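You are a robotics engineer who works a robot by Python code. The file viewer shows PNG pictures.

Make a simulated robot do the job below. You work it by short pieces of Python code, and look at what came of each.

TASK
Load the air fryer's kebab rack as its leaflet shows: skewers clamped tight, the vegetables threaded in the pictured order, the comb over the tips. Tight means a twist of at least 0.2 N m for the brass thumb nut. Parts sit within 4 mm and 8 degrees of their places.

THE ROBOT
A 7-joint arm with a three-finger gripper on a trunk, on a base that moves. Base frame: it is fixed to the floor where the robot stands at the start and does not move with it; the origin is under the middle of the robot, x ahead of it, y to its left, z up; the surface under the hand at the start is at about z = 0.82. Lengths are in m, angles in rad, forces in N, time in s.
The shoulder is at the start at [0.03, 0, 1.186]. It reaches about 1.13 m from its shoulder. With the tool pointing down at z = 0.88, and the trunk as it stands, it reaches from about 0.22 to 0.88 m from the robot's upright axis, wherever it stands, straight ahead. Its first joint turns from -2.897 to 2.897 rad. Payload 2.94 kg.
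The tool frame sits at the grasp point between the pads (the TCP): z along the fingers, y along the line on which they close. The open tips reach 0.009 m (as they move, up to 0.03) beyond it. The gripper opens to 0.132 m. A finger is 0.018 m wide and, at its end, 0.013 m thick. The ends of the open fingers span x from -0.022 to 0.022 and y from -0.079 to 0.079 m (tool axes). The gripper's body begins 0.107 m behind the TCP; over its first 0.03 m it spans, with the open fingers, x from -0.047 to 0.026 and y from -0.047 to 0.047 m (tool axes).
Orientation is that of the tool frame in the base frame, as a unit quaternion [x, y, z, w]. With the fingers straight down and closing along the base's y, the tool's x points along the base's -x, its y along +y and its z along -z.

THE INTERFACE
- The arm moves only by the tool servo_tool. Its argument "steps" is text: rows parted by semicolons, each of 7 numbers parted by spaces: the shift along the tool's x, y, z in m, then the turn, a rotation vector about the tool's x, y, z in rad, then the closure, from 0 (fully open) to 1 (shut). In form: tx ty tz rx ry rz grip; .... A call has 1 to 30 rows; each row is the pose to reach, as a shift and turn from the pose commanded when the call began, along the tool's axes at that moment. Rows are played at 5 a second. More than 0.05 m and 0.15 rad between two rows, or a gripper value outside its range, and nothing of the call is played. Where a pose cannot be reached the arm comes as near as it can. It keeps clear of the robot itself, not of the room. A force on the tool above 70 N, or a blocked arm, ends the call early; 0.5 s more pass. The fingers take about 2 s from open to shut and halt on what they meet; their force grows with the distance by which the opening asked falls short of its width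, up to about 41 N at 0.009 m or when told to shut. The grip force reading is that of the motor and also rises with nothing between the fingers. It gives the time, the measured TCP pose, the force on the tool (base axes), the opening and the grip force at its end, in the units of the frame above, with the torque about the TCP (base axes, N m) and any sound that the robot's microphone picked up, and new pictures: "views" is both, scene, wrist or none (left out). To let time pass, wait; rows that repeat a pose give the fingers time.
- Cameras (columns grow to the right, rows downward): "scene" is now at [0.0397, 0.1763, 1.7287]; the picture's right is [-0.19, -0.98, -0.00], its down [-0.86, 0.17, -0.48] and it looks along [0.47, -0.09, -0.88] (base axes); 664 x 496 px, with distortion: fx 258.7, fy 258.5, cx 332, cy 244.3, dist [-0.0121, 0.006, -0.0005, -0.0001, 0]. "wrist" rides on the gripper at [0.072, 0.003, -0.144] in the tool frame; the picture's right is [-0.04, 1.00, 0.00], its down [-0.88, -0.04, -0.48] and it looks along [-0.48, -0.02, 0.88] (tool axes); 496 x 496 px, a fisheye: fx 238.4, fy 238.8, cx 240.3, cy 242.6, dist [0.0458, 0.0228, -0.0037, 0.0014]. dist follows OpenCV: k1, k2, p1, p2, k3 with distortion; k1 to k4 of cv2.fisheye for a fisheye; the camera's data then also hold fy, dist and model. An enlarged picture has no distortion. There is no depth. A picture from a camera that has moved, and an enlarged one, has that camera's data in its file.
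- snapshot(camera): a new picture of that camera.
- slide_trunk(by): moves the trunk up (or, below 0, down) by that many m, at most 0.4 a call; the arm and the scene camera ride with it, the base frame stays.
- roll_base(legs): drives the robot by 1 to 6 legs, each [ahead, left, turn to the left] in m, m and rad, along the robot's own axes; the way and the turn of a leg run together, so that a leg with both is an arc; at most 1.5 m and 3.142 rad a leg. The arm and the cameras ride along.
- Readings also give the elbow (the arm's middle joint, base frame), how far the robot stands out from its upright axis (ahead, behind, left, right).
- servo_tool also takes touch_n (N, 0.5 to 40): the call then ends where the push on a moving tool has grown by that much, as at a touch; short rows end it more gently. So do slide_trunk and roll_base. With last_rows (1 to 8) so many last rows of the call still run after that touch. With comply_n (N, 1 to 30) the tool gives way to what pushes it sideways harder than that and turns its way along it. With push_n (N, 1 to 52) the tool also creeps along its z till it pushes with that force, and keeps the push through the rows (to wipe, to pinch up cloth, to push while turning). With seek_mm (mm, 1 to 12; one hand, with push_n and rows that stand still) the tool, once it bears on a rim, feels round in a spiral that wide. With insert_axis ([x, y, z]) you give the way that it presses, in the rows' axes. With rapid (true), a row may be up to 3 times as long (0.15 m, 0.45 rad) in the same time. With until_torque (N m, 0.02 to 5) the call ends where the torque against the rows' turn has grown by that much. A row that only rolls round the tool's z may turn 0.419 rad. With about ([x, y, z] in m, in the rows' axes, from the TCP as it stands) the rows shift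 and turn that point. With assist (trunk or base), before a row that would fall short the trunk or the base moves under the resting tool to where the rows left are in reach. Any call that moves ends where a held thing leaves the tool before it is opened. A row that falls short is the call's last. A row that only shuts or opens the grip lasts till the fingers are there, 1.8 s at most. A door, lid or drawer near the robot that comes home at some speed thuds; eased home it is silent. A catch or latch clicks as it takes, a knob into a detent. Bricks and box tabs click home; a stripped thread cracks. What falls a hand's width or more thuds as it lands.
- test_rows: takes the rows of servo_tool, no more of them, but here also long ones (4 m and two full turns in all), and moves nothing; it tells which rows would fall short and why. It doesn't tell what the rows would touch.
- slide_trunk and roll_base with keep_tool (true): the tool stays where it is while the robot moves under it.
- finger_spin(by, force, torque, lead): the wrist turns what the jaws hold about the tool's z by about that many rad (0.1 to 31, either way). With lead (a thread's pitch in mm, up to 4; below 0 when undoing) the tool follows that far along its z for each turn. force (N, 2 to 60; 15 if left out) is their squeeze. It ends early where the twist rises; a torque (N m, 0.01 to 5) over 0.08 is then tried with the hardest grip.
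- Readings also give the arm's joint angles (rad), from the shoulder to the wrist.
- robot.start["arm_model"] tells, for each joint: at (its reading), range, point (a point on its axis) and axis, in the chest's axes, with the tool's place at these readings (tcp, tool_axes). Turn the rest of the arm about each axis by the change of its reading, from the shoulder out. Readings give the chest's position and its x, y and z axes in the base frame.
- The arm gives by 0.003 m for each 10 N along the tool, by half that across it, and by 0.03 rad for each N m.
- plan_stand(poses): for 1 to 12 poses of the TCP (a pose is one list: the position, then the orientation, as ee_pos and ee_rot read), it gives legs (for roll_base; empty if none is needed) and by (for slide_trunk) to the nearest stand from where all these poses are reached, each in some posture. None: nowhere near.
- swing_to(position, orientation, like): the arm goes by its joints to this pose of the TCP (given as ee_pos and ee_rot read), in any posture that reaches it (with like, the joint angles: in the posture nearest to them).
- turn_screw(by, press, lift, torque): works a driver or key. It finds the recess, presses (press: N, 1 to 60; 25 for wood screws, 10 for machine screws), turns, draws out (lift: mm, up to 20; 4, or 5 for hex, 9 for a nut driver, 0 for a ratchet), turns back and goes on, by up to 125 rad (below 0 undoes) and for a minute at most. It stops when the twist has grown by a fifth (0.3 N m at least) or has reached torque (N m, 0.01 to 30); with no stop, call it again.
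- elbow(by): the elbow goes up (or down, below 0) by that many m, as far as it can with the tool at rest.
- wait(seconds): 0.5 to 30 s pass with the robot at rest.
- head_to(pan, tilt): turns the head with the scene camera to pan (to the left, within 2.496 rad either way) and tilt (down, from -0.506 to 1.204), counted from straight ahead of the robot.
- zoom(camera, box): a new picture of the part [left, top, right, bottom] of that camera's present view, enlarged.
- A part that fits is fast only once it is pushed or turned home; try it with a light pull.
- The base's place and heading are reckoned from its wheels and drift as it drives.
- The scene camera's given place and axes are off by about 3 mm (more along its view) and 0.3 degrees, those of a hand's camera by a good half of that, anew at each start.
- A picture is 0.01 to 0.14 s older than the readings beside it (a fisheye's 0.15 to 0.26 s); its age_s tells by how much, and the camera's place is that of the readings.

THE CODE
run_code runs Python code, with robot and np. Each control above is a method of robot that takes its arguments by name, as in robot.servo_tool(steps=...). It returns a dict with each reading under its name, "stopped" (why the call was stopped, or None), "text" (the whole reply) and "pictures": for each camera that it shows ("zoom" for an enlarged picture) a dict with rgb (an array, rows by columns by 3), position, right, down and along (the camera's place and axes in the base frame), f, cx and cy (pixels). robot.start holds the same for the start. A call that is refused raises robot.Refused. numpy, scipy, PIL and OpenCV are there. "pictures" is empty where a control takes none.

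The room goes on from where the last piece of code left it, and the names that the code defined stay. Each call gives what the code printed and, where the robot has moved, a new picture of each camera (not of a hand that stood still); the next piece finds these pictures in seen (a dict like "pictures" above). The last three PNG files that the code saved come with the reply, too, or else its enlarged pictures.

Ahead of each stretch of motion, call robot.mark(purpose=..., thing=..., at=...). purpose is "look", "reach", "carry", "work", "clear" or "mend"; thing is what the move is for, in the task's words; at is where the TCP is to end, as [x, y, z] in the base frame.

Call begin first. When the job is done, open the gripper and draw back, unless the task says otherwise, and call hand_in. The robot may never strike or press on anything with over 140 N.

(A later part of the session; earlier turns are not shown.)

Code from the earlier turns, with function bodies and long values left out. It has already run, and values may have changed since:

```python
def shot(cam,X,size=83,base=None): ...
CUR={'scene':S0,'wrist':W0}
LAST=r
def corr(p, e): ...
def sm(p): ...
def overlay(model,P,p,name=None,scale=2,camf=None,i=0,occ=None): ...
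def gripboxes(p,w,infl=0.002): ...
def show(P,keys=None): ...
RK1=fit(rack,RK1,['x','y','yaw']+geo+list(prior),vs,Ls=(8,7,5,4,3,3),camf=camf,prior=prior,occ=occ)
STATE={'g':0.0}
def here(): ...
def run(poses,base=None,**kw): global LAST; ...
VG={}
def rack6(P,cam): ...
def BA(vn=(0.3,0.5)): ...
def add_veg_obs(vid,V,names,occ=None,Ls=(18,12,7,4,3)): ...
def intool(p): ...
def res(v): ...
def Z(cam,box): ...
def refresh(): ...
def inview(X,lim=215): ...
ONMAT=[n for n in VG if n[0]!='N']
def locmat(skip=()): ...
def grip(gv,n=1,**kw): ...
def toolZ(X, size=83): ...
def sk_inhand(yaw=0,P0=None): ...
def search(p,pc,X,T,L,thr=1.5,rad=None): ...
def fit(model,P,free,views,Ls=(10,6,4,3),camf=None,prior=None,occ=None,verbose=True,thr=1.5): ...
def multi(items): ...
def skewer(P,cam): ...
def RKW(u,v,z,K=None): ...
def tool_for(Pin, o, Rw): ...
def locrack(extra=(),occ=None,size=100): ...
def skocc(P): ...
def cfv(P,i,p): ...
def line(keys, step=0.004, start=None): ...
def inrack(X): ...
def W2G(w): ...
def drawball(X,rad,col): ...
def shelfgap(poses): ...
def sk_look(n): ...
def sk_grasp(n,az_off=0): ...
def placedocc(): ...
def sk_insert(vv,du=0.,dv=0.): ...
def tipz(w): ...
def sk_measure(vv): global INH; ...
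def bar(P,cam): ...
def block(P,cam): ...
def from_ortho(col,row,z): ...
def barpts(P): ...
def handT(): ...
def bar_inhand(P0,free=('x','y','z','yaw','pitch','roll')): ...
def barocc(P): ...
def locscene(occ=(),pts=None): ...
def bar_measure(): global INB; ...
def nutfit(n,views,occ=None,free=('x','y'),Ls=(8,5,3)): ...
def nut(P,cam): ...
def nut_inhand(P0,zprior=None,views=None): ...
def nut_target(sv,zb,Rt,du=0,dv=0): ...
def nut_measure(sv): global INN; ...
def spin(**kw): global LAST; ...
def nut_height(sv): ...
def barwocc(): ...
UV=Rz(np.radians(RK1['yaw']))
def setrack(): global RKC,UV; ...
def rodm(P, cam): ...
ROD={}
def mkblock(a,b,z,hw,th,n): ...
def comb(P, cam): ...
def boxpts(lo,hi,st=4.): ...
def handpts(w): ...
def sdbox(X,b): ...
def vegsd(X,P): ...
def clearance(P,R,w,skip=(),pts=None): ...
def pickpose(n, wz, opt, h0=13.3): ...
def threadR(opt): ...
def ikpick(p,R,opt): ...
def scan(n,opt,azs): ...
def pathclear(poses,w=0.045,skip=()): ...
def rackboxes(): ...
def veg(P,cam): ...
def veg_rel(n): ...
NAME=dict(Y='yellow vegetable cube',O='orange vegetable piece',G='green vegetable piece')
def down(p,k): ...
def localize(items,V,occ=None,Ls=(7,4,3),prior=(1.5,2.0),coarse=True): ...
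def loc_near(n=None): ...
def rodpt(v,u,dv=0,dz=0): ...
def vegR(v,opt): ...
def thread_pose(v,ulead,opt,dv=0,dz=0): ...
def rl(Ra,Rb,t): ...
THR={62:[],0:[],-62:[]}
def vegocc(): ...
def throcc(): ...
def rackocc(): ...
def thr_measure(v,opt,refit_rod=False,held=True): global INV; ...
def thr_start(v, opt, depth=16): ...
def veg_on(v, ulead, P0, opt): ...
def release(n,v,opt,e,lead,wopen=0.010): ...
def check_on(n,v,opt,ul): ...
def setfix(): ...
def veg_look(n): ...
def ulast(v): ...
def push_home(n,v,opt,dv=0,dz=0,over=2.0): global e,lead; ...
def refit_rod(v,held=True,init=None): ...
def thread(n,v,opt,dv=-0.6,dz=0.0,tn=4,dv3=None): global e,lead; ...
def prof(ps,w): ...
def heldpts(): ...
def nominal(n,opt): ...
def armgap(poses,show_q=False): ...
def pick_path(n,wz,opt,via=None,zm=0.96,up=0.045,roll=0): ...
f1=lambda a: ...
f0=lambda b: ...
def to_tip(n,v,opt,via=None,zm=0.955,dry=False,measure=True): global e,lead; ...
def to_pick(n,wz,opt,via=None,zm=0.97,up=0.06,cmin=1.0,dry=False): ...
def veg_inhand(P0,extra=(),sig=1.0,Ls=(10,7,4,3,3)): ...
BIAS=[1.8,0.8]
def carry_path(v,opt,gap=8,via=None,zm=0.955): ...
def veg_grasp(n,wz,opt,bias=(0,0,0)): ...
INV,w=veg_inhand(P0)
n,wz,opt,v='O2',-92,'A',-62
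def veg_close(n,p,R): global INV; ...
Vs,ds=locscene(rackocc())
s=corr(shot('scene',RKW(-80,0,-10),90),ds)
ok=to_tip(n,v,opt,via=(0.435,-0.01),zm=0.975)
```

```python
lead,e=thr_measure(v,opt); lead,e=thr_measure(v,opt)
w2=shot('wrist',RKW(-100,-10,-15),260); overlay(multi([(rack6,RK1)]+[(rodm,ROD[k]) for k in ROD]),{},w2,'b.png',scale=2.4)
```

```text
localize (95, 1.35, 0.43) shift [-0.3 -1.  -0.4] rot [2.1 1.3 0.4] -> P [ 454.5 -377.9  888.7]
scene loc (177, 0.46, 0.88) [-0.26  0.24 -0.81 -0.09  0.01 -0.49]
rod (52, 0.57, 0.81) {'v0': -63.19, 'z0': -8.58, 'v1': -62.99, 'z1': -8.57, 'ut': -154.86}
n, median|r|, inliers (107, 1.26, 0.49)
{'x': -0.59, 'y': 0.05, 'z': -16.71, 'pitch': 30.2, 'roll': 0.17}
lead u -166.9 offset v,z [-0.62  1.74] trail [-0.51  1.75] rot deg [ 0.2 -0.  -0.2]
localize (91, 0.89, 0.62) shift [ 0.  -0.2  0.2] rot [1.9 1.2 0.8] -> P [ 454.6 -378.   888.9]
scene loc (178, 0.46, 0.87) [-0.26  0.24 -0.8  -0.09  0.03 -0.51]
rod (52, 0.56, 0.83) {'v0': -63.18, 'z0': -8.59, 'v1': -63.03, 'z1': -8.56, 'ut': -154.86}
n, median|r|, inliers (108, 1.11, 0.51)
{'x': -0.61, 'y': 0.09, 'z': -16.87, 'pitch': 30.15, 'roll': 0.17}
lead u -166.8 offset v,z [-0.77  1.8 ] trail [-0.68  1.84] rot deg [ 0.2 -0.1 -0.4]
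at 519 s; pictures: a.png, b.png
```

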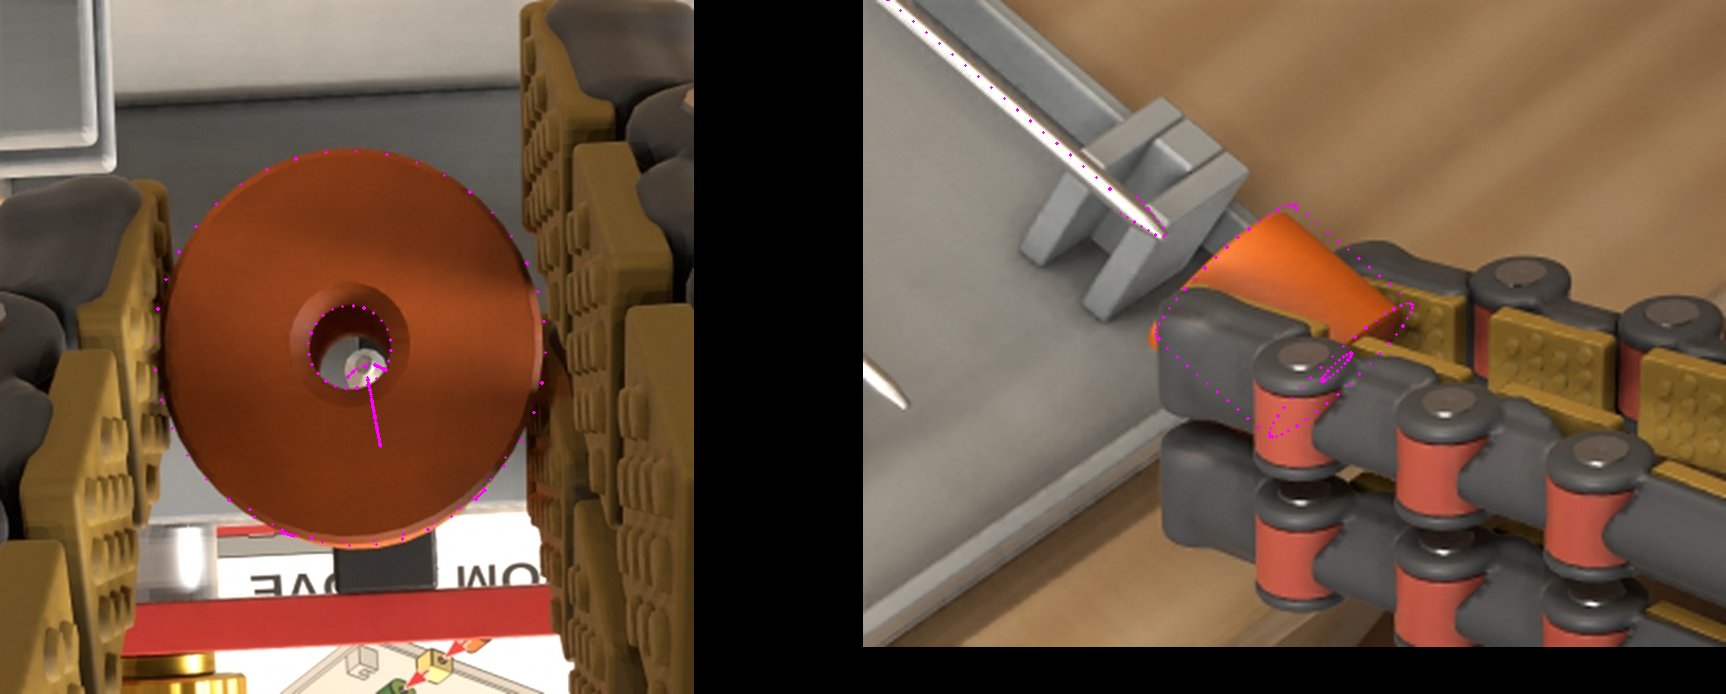

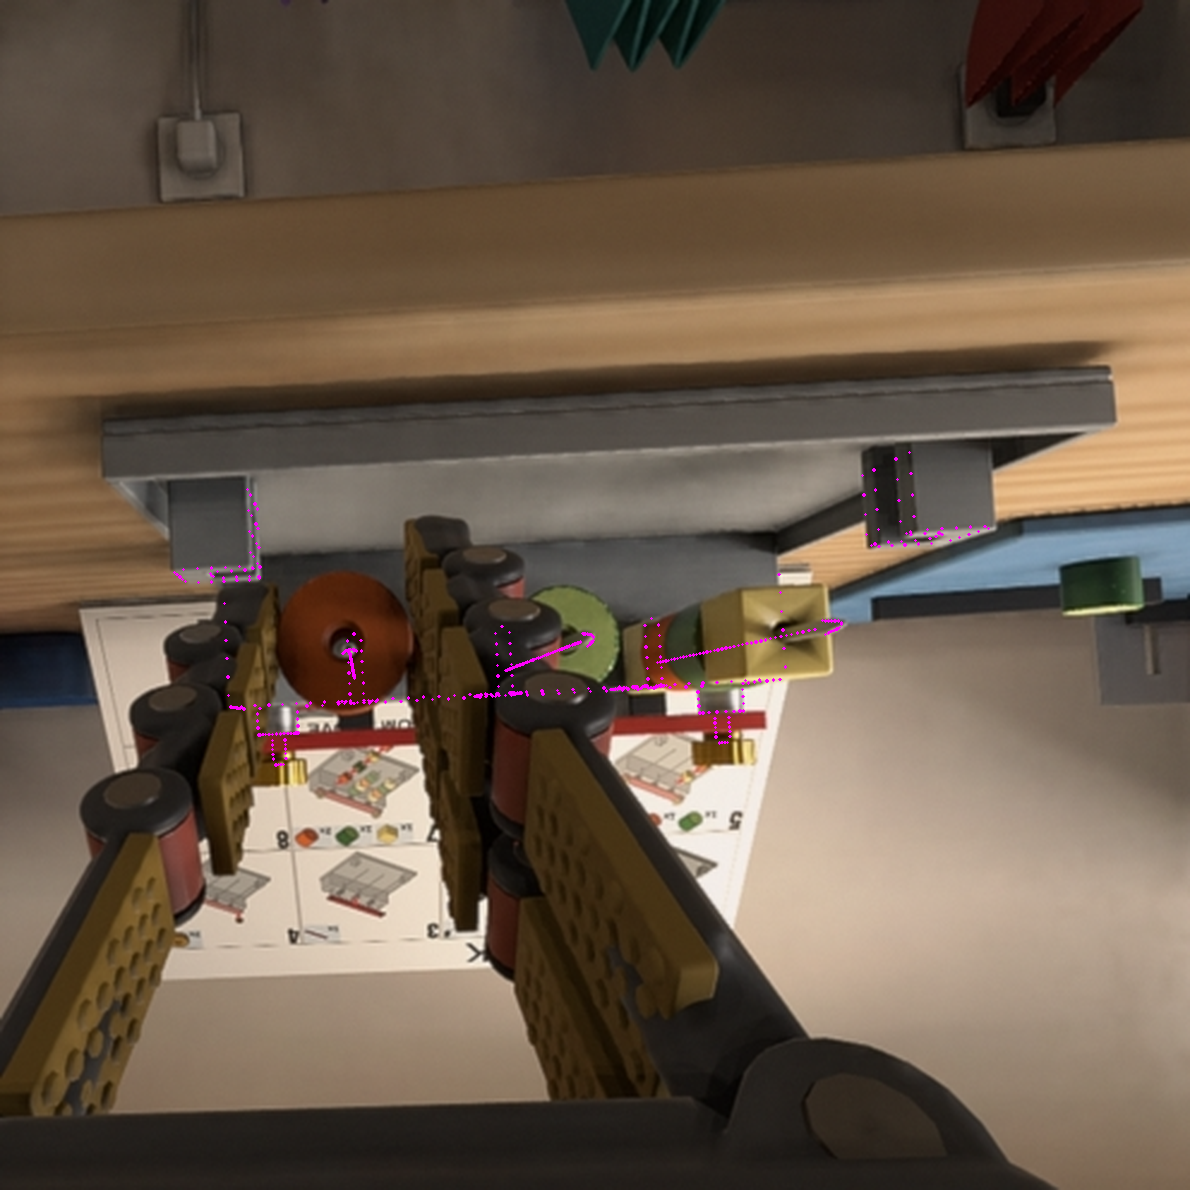

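```python
ok=thread(n,v,opt,dv=0.0,dz=-0.6,tn=4,dv3=-1.2); print(ok); print(e)
```

```text
29 rows; clear (np.float64(0.3), 'block')
t 525.8 stop=stopped in row 29: the force on the tool changed by as much as was asked; the commanded pose now lies on the row's line, as far along as the tool got | P [ 587.1 -314.5  885. ] F [-1.6, -0.3, 0.5] T [-0.02, -0.02, -0.03] w 0.0289 gf 16.1 | q [ 0.88  0.28  0.75  1.54  1.48  0.99 -2.48] elbow [ 0.21 -0.21  1.35] trunk -0.12 | err mm [-2.6  3.4 -1.2] mrad [-6.2 -3.7  4.4]
   > joints allow a turn about the tool's z of: [5.585, -0.524]
   > stopped in row 29: the force on the tool changed by as much as was asked; the commanded pose now lies on the row's line, as far along as the tool got
localize (88, 0.92, 0.59) shift [-0.8 -1.2  0.5] rot [ 1.8  1.9 -1.6] -> P [ 586.3 -315.8  885.5]
scene loc (113, 0.5, 0.8) [-0.33  0.36 -0.82 -0.13 -0.08 -0.28]
rod (19, 0.75, 0.58) {'v0': -62.39, 'z0': -9.24, 'v1': -63.11, 'z1': -9.13, 'ut': -154.86}
n, median|r|, inliers (105, 1.16, 0.53)
{'x': -0.64, 'y': 0.11, 'z': -16.65, 'pitch': 30.31, 'roll': 0.22}
lead u -21.3 offset v,z [ 2.18 -1.35] trail [ 2.13 -1.42] rot deg [-0.1  0.2  0.3]
gap to the one before -0.6
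True
[-0.      2.1792 -1.354 ]
at 526 s; pictures: scene, wrist, a.png
```

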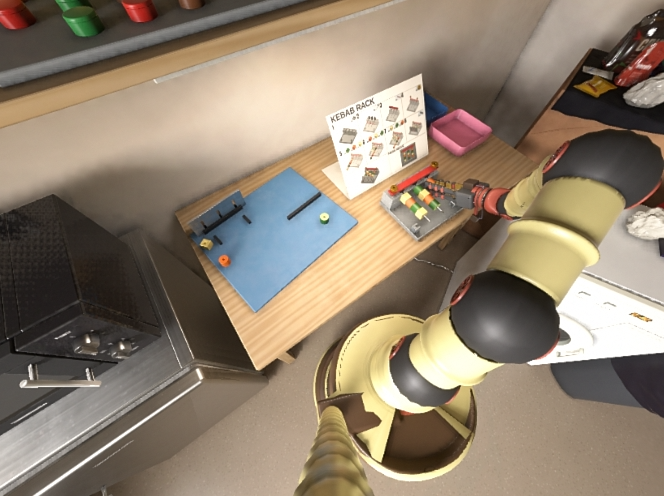

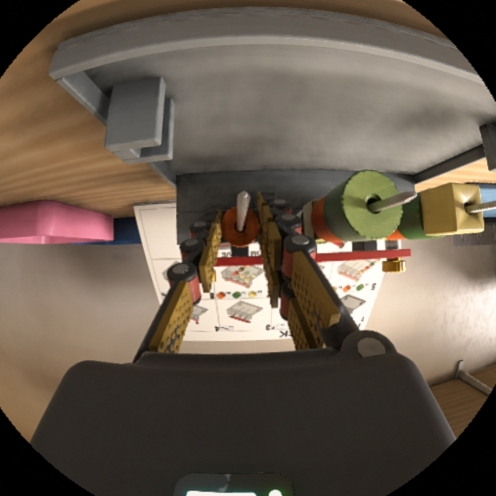

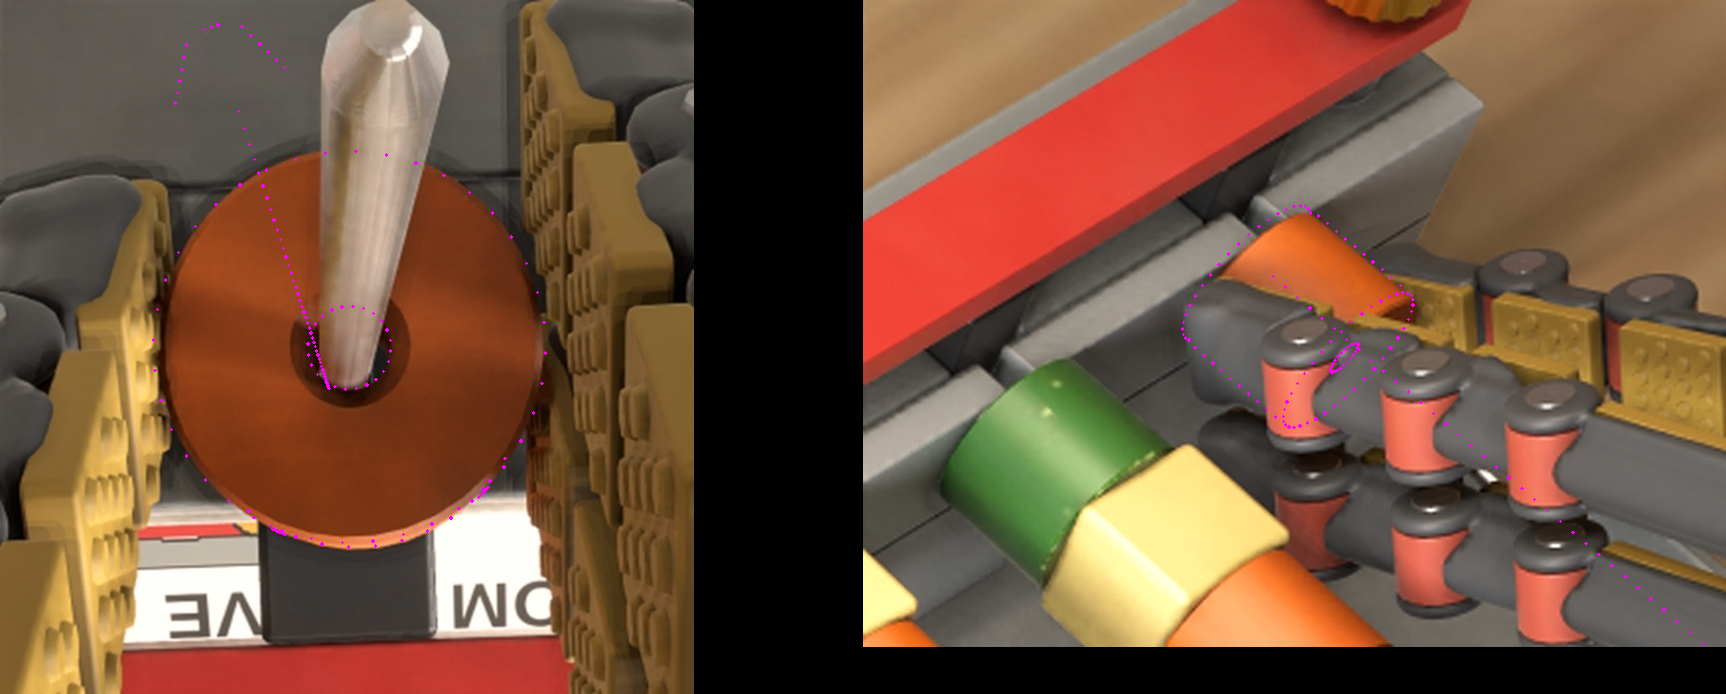

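```python
release(n,v,opt,np.array([0,3.0,-0.8]),lead,wopen=0.009); print(THR[-62])
w=shot('wrist',rodpt(v,-140),90); overlay(rodm,ROD[v],w,'b.png',scale=1.4)
```

```text
t 527.1 stop=None | P [ 588.  -317.8  884.2] F [-1.0, -0.1, -0.6] T [0.0, 0.0, -0.03] w 0.0389 gf 0.1 | q [ 0.88  0.29  0.75  1.53  1.48  1.   -2.48] elbow [ 0.2  -0.21  1.35] trunk -0.12 | err mm [ 0.8 -0.1 -1.3] mrad [-1.5 -1.9  0.4]
   > joints allow a turn about the tool's z of: [5.585, -0.524]
localize (85, 1.04, 0.53) shift [-1.7 -2.2  1.6] rot [ 1.7  2.4 -2.5] -> P [ 586.2 -320.   885.8]
scene loc (116, 0.51, 0.82) [-0.35  0.26 -0.8  -0.09 -0.11 -0.3 ]
n, median|r|, inliers (119, 0.91, 0.55)
O2 on skewer -62 lead u -23.0 {'x': 0.12, 'y': 1.01, 'z': 1.68}
[('O2', np.float64(-22.958985564645324), np.float64(25.06148679231527))]
at 532 s; pictures: scene, wrist, a.png, b.png
```

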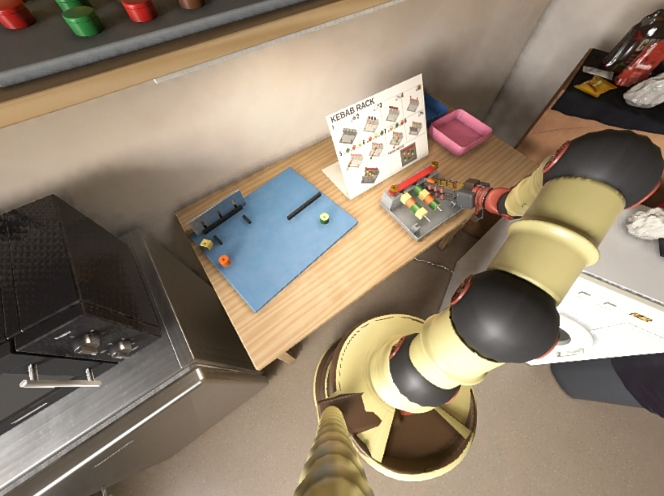

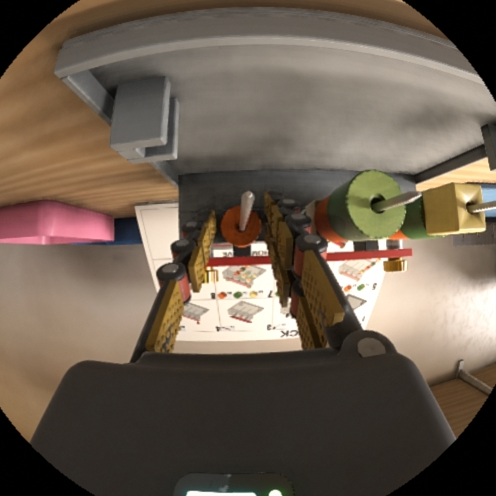

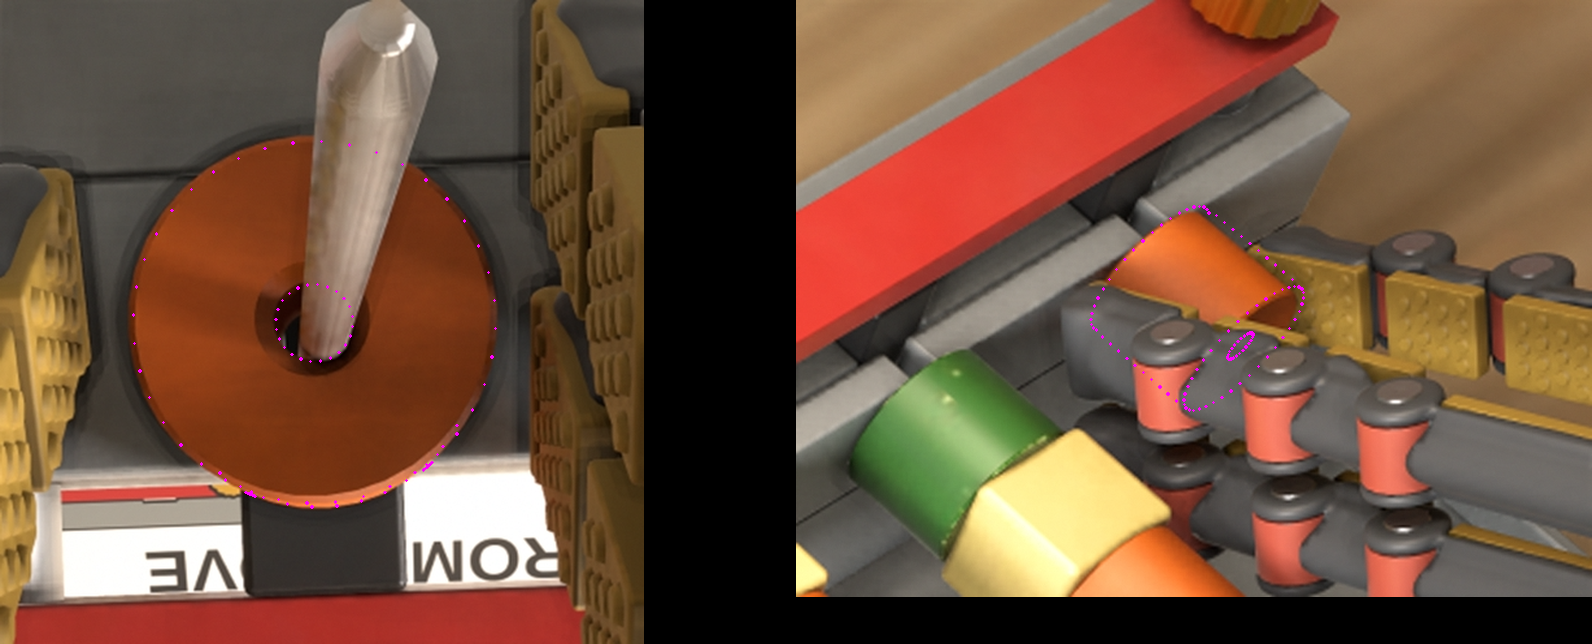

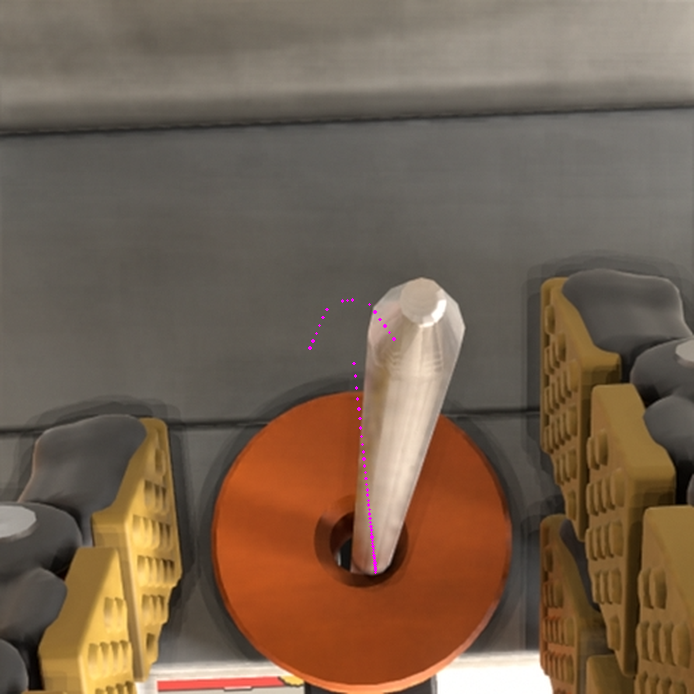

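```python
ROD[-62].update(v1=-59.7,v0=-62.0)
n,wz,opt,v='G2',-62,'A',-62
ok=to_pick(n,wz,opt,via=(0.51,-0.10),zm=0.985,up=0.075,dry=True)
```

```text
clear [(1.2, 'thr-62'), (1.3, 'thr-62'), (14.2, 'thr-62'), (29.4, 'thr0'), (31.9, 'thr0'), (33.5, 'thr0'), (33.1, 'thr62'), (34.7, 'thr62'), (36.7, 'nut1'), (35.7, 'nut1'), (38.9, 'nut1'), (50.8, 'nut1'), (65.4, 'nut1'), (84.1, 'nut1'), (107.1, 'nut1'), (92.9, 'G2'), (73.6, 'G2'), (57.0, 'G2'), (44.6, 'G2'), (32.2, 'G2'), (17.2, 'G2'), (11.4, 'G2')] shelf (0.087, array([-0.46,  0.18,  0.5 ,  1.76, -0.74,  0.83, -1.05])) arm (0.216, 'leaf', 2)
NOT MOVED
at 532 s; pictures: none, as the robot has not moved
```

```python
ok=to_pick(n,wz,opt,via=(0.51,-0.10),zm=0.985,up=0.075); print(ok)
```

```text
clear [(1.2, 'thr-62'), (1.3, 'thr-62'), (14.2, 'thr-62'), (29.4, 'thr0'), (31.9, 'thr0'), (33.5, 'thr0'), (33.1, 'thr62'), (34.7, 'thr62'), (36.7, 'nut1'), (35.7, 'nut1'), (38.9, 'nut1'), (50.8, 'nut1'), (65.4, 'nut1'), (84.1, 'nut1'), (107.1, 'nut1'), (92.9, 'G2'), (73.6, 'G2'), (57.0, 'G2'), (44.6, 'G2'), (32.2, 'G2'), (17.2, 'G2'), (11.4, 'G2')] shelf (0.087, array([-0.46,  0.18,  0.5 ,  1.76, -0.74,  0.83, -1.05])) arm (0.216, 'leaf', 2)
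22 rows: every row is in reach
t 540.6 stop=None | P [552.6 106.8 900.8] F [0.4, 0.6, -0.1] T [-0.01, -0.01, -0.01] w 0.0439 gf 0.0 | q [-0.46  0.13  0.56  1.74 -0.74  0.83 -1.06] elbow [0.21 0.09 1.42] trunk -0.12 | err mm [ 3.5 -0.1 -1.6] mrad [-0.1 -6.   4.5]
   > joints allow a turn about the tool's z of: [4.189, -1.92]
localize (128, 0.45, 0.83) shift [-1.1  0.1  1.1] rot [ 1.2 -2.3 -0.1] -> P [551.4 106.9 902. ]
n, median|r|, inliers (94, 0.48, 0.63)
G2 change [0.01, -0.1]
True
at 541 s; pictures: scene, wrist, a.png
```

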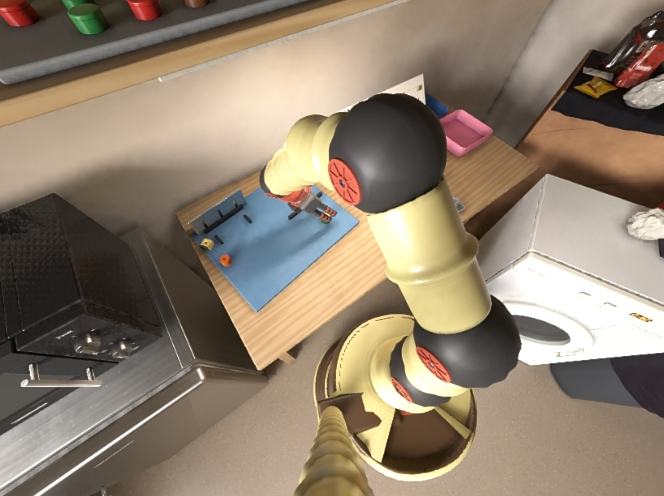

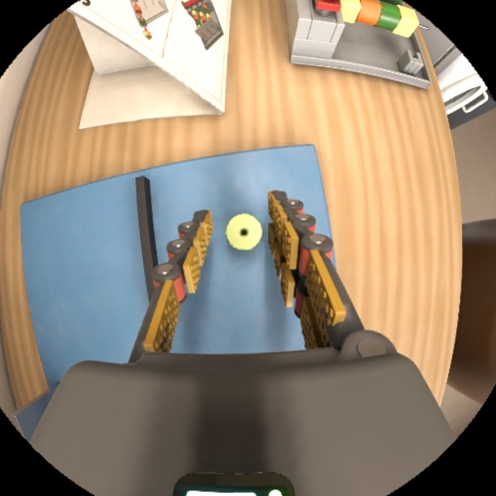

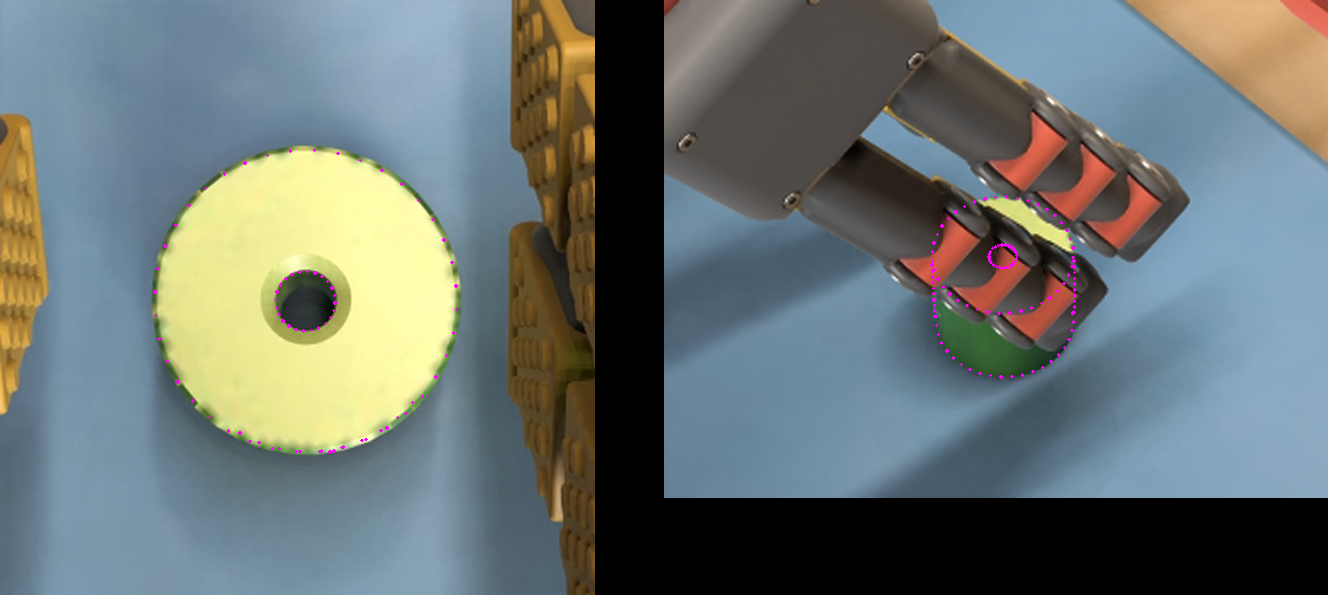

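```python
ok=veg_grasp(n,wz,opt,bias=(0,0.5,0)); print(ok)
```

```text
clear at grip (np.float64(48.9), 'rail')
t 543.0 stop=None | P [549.2 110.9 871. ] F [0.0, -0.3, 0.4] T [-0.01, -0.02, 0.01] w 0.0439 gf 0.1 | q [-0.46  0.17  0.59  1.73 -0.76  0.8  -1.  ] elbow [0.23 0.1  1.41] trunk -0.12 | err mm [0.1 3.6 0.5] mrad [ 0.2  3.6 -5.6]
   > joints allow a turn about the tool's z of: [4.189, -1.92]
localize (141, 0.57, 0.85) shift [-0.  -0.7  1.8] rot [-0.3 -1.3 -0.1] -> P [549.2 110.2 872.8]
left to go, world [-0.0438 -3.3976 -2.2999]
t 544.1 stop=None | P [549.  106.7 869.3] F [0.7, 0.0, 0.4] T [-0.02, 0.0, -0.02] w 0.0306 gf 17.1 | q [-0.46  0.17  0.59  1.73 -0.77  0.8  -1.01] elbow [0.23 0.1  1.41] trunk -0.12 | err mm [-0.1 -0.1 -2.2] mrad [-1.4  3.   0.4]
   > joints allow a turn about the tool's z of: [4.189, -1.92]
localize (143, 0.42, 0.84) shift [-0.1  0.6  2.3] rot [ 0.3 -1.5 -0.2] -> P [548.9 107.3 871.6]
{'x': -1.16, 'y': 0.03, 'z': -17.3, 'yaw': 0.15, 'pitch': 29.96, 'roll': 0.29}
n, median|r|, inliers (86, 0.57, 0.76)
{'x': -1.13, 'y': 0.1, 'z': -17.45, 'pitch': 30.14, 'roll': 0.05}
True
at 544 s; pictures: scene, wrist, a.png
```

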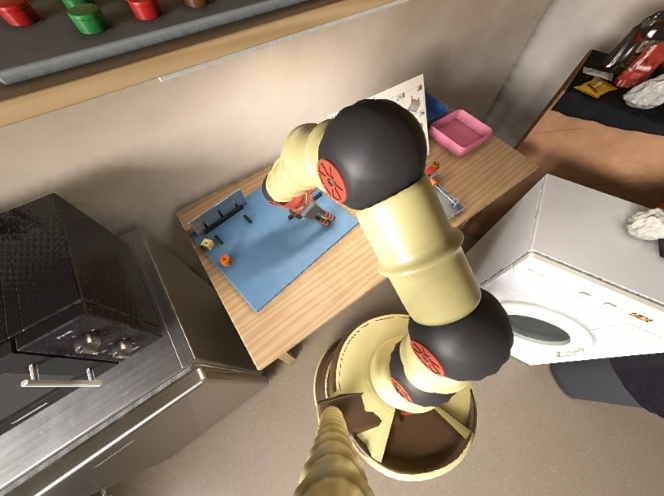

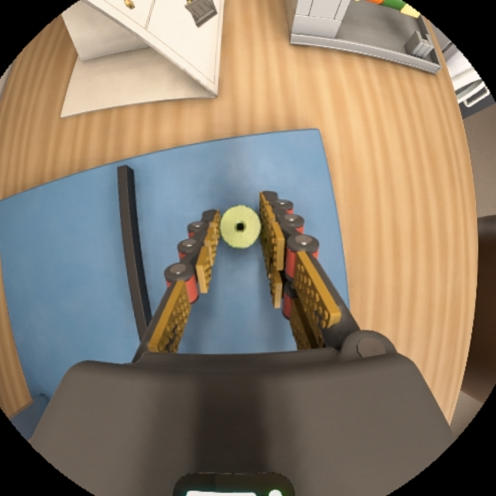

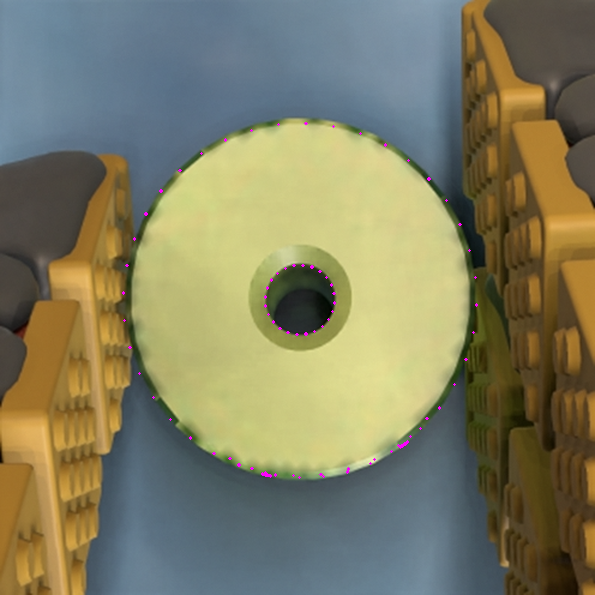

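```python
BIAS[:]=[0.8,2.0]
ok=to_tip(n,v,opt,via=(0.445,-0.15),zm=0.975); print(ok)
def rod_from_scene(v,held=True):
    oc=rackocc()+(vegocc() if held else []); g=gripboxes(CUR['wrist'],LAST['width'],0.003); Vs,ds=locscene(oc); um=(ulast(v)-154)/2
    s=corr(shot('scene',rodpt(v,um),56),ds); P=dict(ROD[v]); P.update(z0=-9.2,z1=-9.2); kw=dict(occ=[oc+g],prior=dict(v0=(v,.5),v1=3),verbose=False)
    P=fit(rodm,P,['v0','v1'],[[down(s,2)]],Ls=(12,8,5),**kw); P=fit(rodm,P,['v0','v1'],[[s]],Ls=(5,4,3),**kw); print('rod',P['_q'],end=' '); show(P); overlay(rodm,P,s,'b.png',scale=1.3); return P
if ok: ROD[v]=rod_from_scene(v); lead,e=thr_measure(v,opt)
```

```text
clear [(np.float64(58.2), 'rail'), (np.float64(69.4), 'rail')] (np.float64(11.7), 'rod-62') shelf (0.089, array([ 1.14,  0.3 ,  0.67,  1.66,  1.31,  1.11, -2.56])) arm (0.217, 'leaf', 2)
22 rows: every row is in reach
t 549.6 stop=None | P [ 455.4 -372.   887.6] F [0.5, 0.5, 0.2] T [-0.02, -0.02, 0.02] w 0.0306 gf 16.9 | q [ 1.14  0.25  0.73  1.64  1.31  1.1  -2.56] elbow [ 0.14 -0.24  1.36] trunk -0.12 | err mm [ 0.7 -0.3 -1.3] mrad [-6.1  3.6  1.2]
   > joints allow a turn about the tool's z of: [5.585, -0.524]
localize (85, 0.53, 0.69) shift [-1.5 -2.5 -0.4] rot [ 0.6  0.6 -0.2] -> P [ 453.8 -374.5  887.2]
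scene loc (156, 0.47, 0.86) [-0.24  0.21 -0.79 -0.07 -0.02 -0.48]
rod (44, 0.76, 0.77) {'v0': -62.63, 'z0': -8.63, 'v1': -59.8, 'z1': -9.2, 'ut': -154.86}
n, median|r|, inliers (111, 0.79, 0.66)
{'x': -0.97, 'y': 0.11, 'z': -17.32, 'pitch': 30.37, 'roll': 0.19}
lead u -165.1 offset v,z [-1.49  0.12] trail [-1.46  0.18] rot deg [ 0.1 -0.1  0.2]
True
scene loc (156, 0.46, 0.86) [-0.24  0.21 -0.81 -0.07 -0.02 -0.48]
rod (46, 0.77, 0.76) {'v0': -63.24, 'z0': -9.2, 'v1': -59.39, 'z1': -9.2, 'ut': -154.86}
localize (75, 0.97, 0.56) shift [0.2 0.  1. ] rot [-0.7 -0.2  0.7] -> P [ 454.  -374.5  888.2]
scene loc (156, 0.46, 0.86) [-0.24  0.2  -0.8  -0.07 -0.02 -0.48]
rod (44, 0.75, 0.93) {'v0': -63.49, 'z0': -8.98, 'v1': -59.35, 'z1': -9.07, 'ut': -154.86}
n, median|r|, inliers (110, 0.83, 0.65)
{'x': -0.82, 'y': 0.11, 'z': -17.09, 'pitch': 30.39, 'roll': 0.17}
lead u -165.2 offset v,z [-1.94  1.11] trail [-2.23  1.16] rot deg [-0.7 -0.1  0.2]
at 550 s; pictures: scene, wrist, b.png, a.png
```

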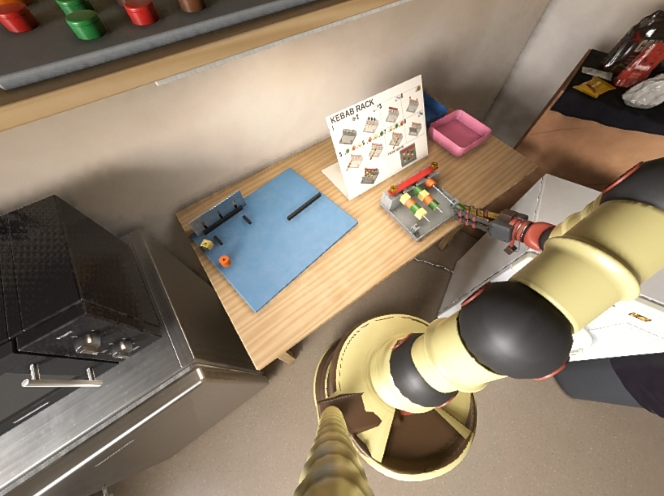

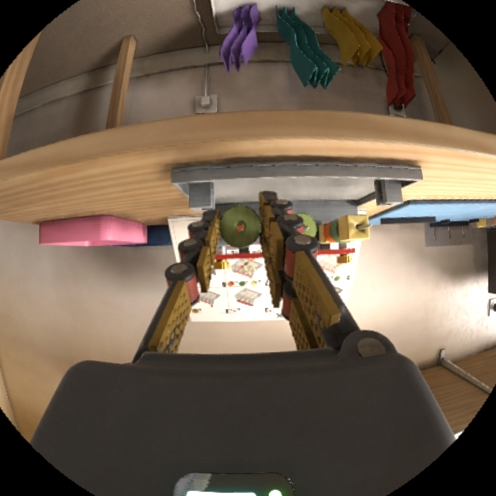

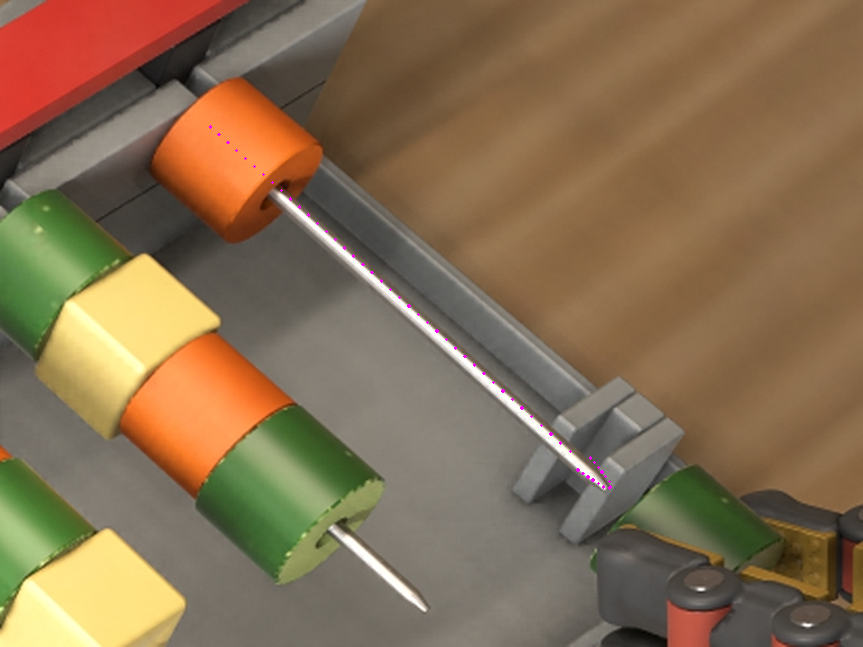

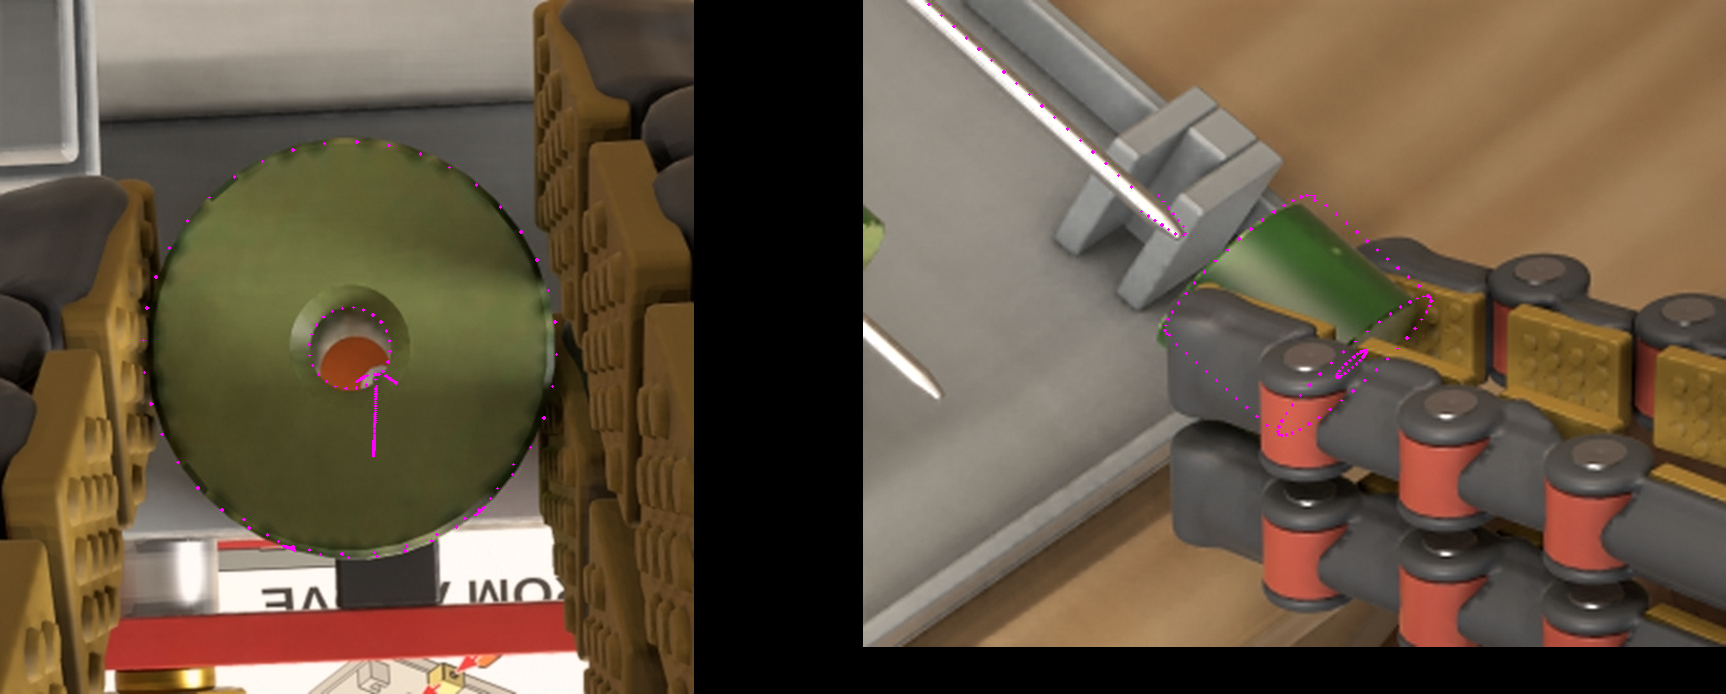

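```python
def thread_abs(n,v,opt,keys,tn=4):
    # keys: (u,v,z) of the bore's leading end in rack coords
    global lead,e
    Ph,Rh=here(); g=STATE['g']; a=-UV[:,0]; x=np.array([0,0,1.])*(1 if opt=='B' else -1); Rw=np.stack([x,np.cross(a,x),a],1)
    T=[tool_for(INV,RKW(u-INV['H'],vv,z),Rw) for u,vv,z in keys]; Rt=T[0][1]
    ps=[((Ph+T[0][0])/2,rl(Rh,Rt,.5),g),(T[0][0],Rt,g)]
    for i in range(1,len(T)): ps+=line([(T[i][0],Rt,g)],0.004 if i==1 else 0.0055,start=T[i-1])
    print(len(ps),'rows; clear',pathclear(ps,LAST['width'],skip=['thr%d'%v,'rod%d'%v]))
    robot.mark(purpose='work',thing=NAME[n[0]],at=list(T[-1][0])); r=run(ps,touch_n=tn); lead,e=thr_measure(v,opt)
    print('lead',lead.round(1),'gap to the one before %.1f'%(ulast(v)-lead[0])); return abs(ulast(v)-lead[0])<1.6
print(lead); ROD[v].update(v0=-62.1,v1=-62.1)
ok=thread_abs(n,v,opt,[(-160,-60.8,-9.0),(-148,-61.2,-9.0),(-128,-63.7,-9.1),(ulast(v)+3,-64.4,-9.3)]); print(ok,e)
w=shot('wrist',rodpt(v,-140),90); overlay(rodm,ROD[v],w,'b.png',scale=1.2)
```

```text
[-165.1638  -61.025    -8.0894]
26 rows; clear (np.float64(8.0), 'thr0')
t 555.8 stop=stopped in row 26: the force on the tool changed by as much as was asked; the commanded pose now lies on the row's line, as far along as the tool got | P [ 564.  -329.2  885.3] F [-1.0, -0.2, -0.1] T [-0.02, 0.03, 0.02] w 0.0306 gf 16.6 | q [ 0.92  0.3   0.71  1.58  1.46  1.01 -2.49] elbow [ 0.2  -0.22  1.36] trunk -0.123 | err mm [-1.4  0.2 -1.6] mrad [ 5.8  0.4 -6.3]
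   > joints allow a turn about the tool's z of: [5.585, -0.524]
   > stopped in row 26: the force on the tool changed by as much as was asked; the commanded pose now lies on the row's line, as far along as the tool got
localize (130, 1.11, 0.53) shift [-0.9  1.4  1.2] rot [ 0.6 -0.4  1.7] -> P [ 563.1 -327.8  886.5]
scene loc (115, 0.51, 0.86) [-0.29  0.29 -0.9  -0.11 -0.04 -0.31]
rod (36, 0.84, 0.69) {'v0': -61.95, 'z0': -9.19, 'v1': -62.23, 'z1': -8.84, 'ut': -154.86}
n, median|r|, inliers (107, 1.03, 0.54)
{'x': -0.44, 'y': 0.05, 'z': -16.58, 'pitch': 30.19, 'roll': 0.2}
lead u -47.0 offset v,z [-0.02 -0.61] trail [ 0.11 -0.58] rot deg [ 0.3 -0.1 -0.3]
lead [-47.  -62.1  -9.8] gap to the one before -1.0
True [ 0.     -0.0198 -0.6078]
at 557 s; pictures: scene, wrist, a.png, b.png
```

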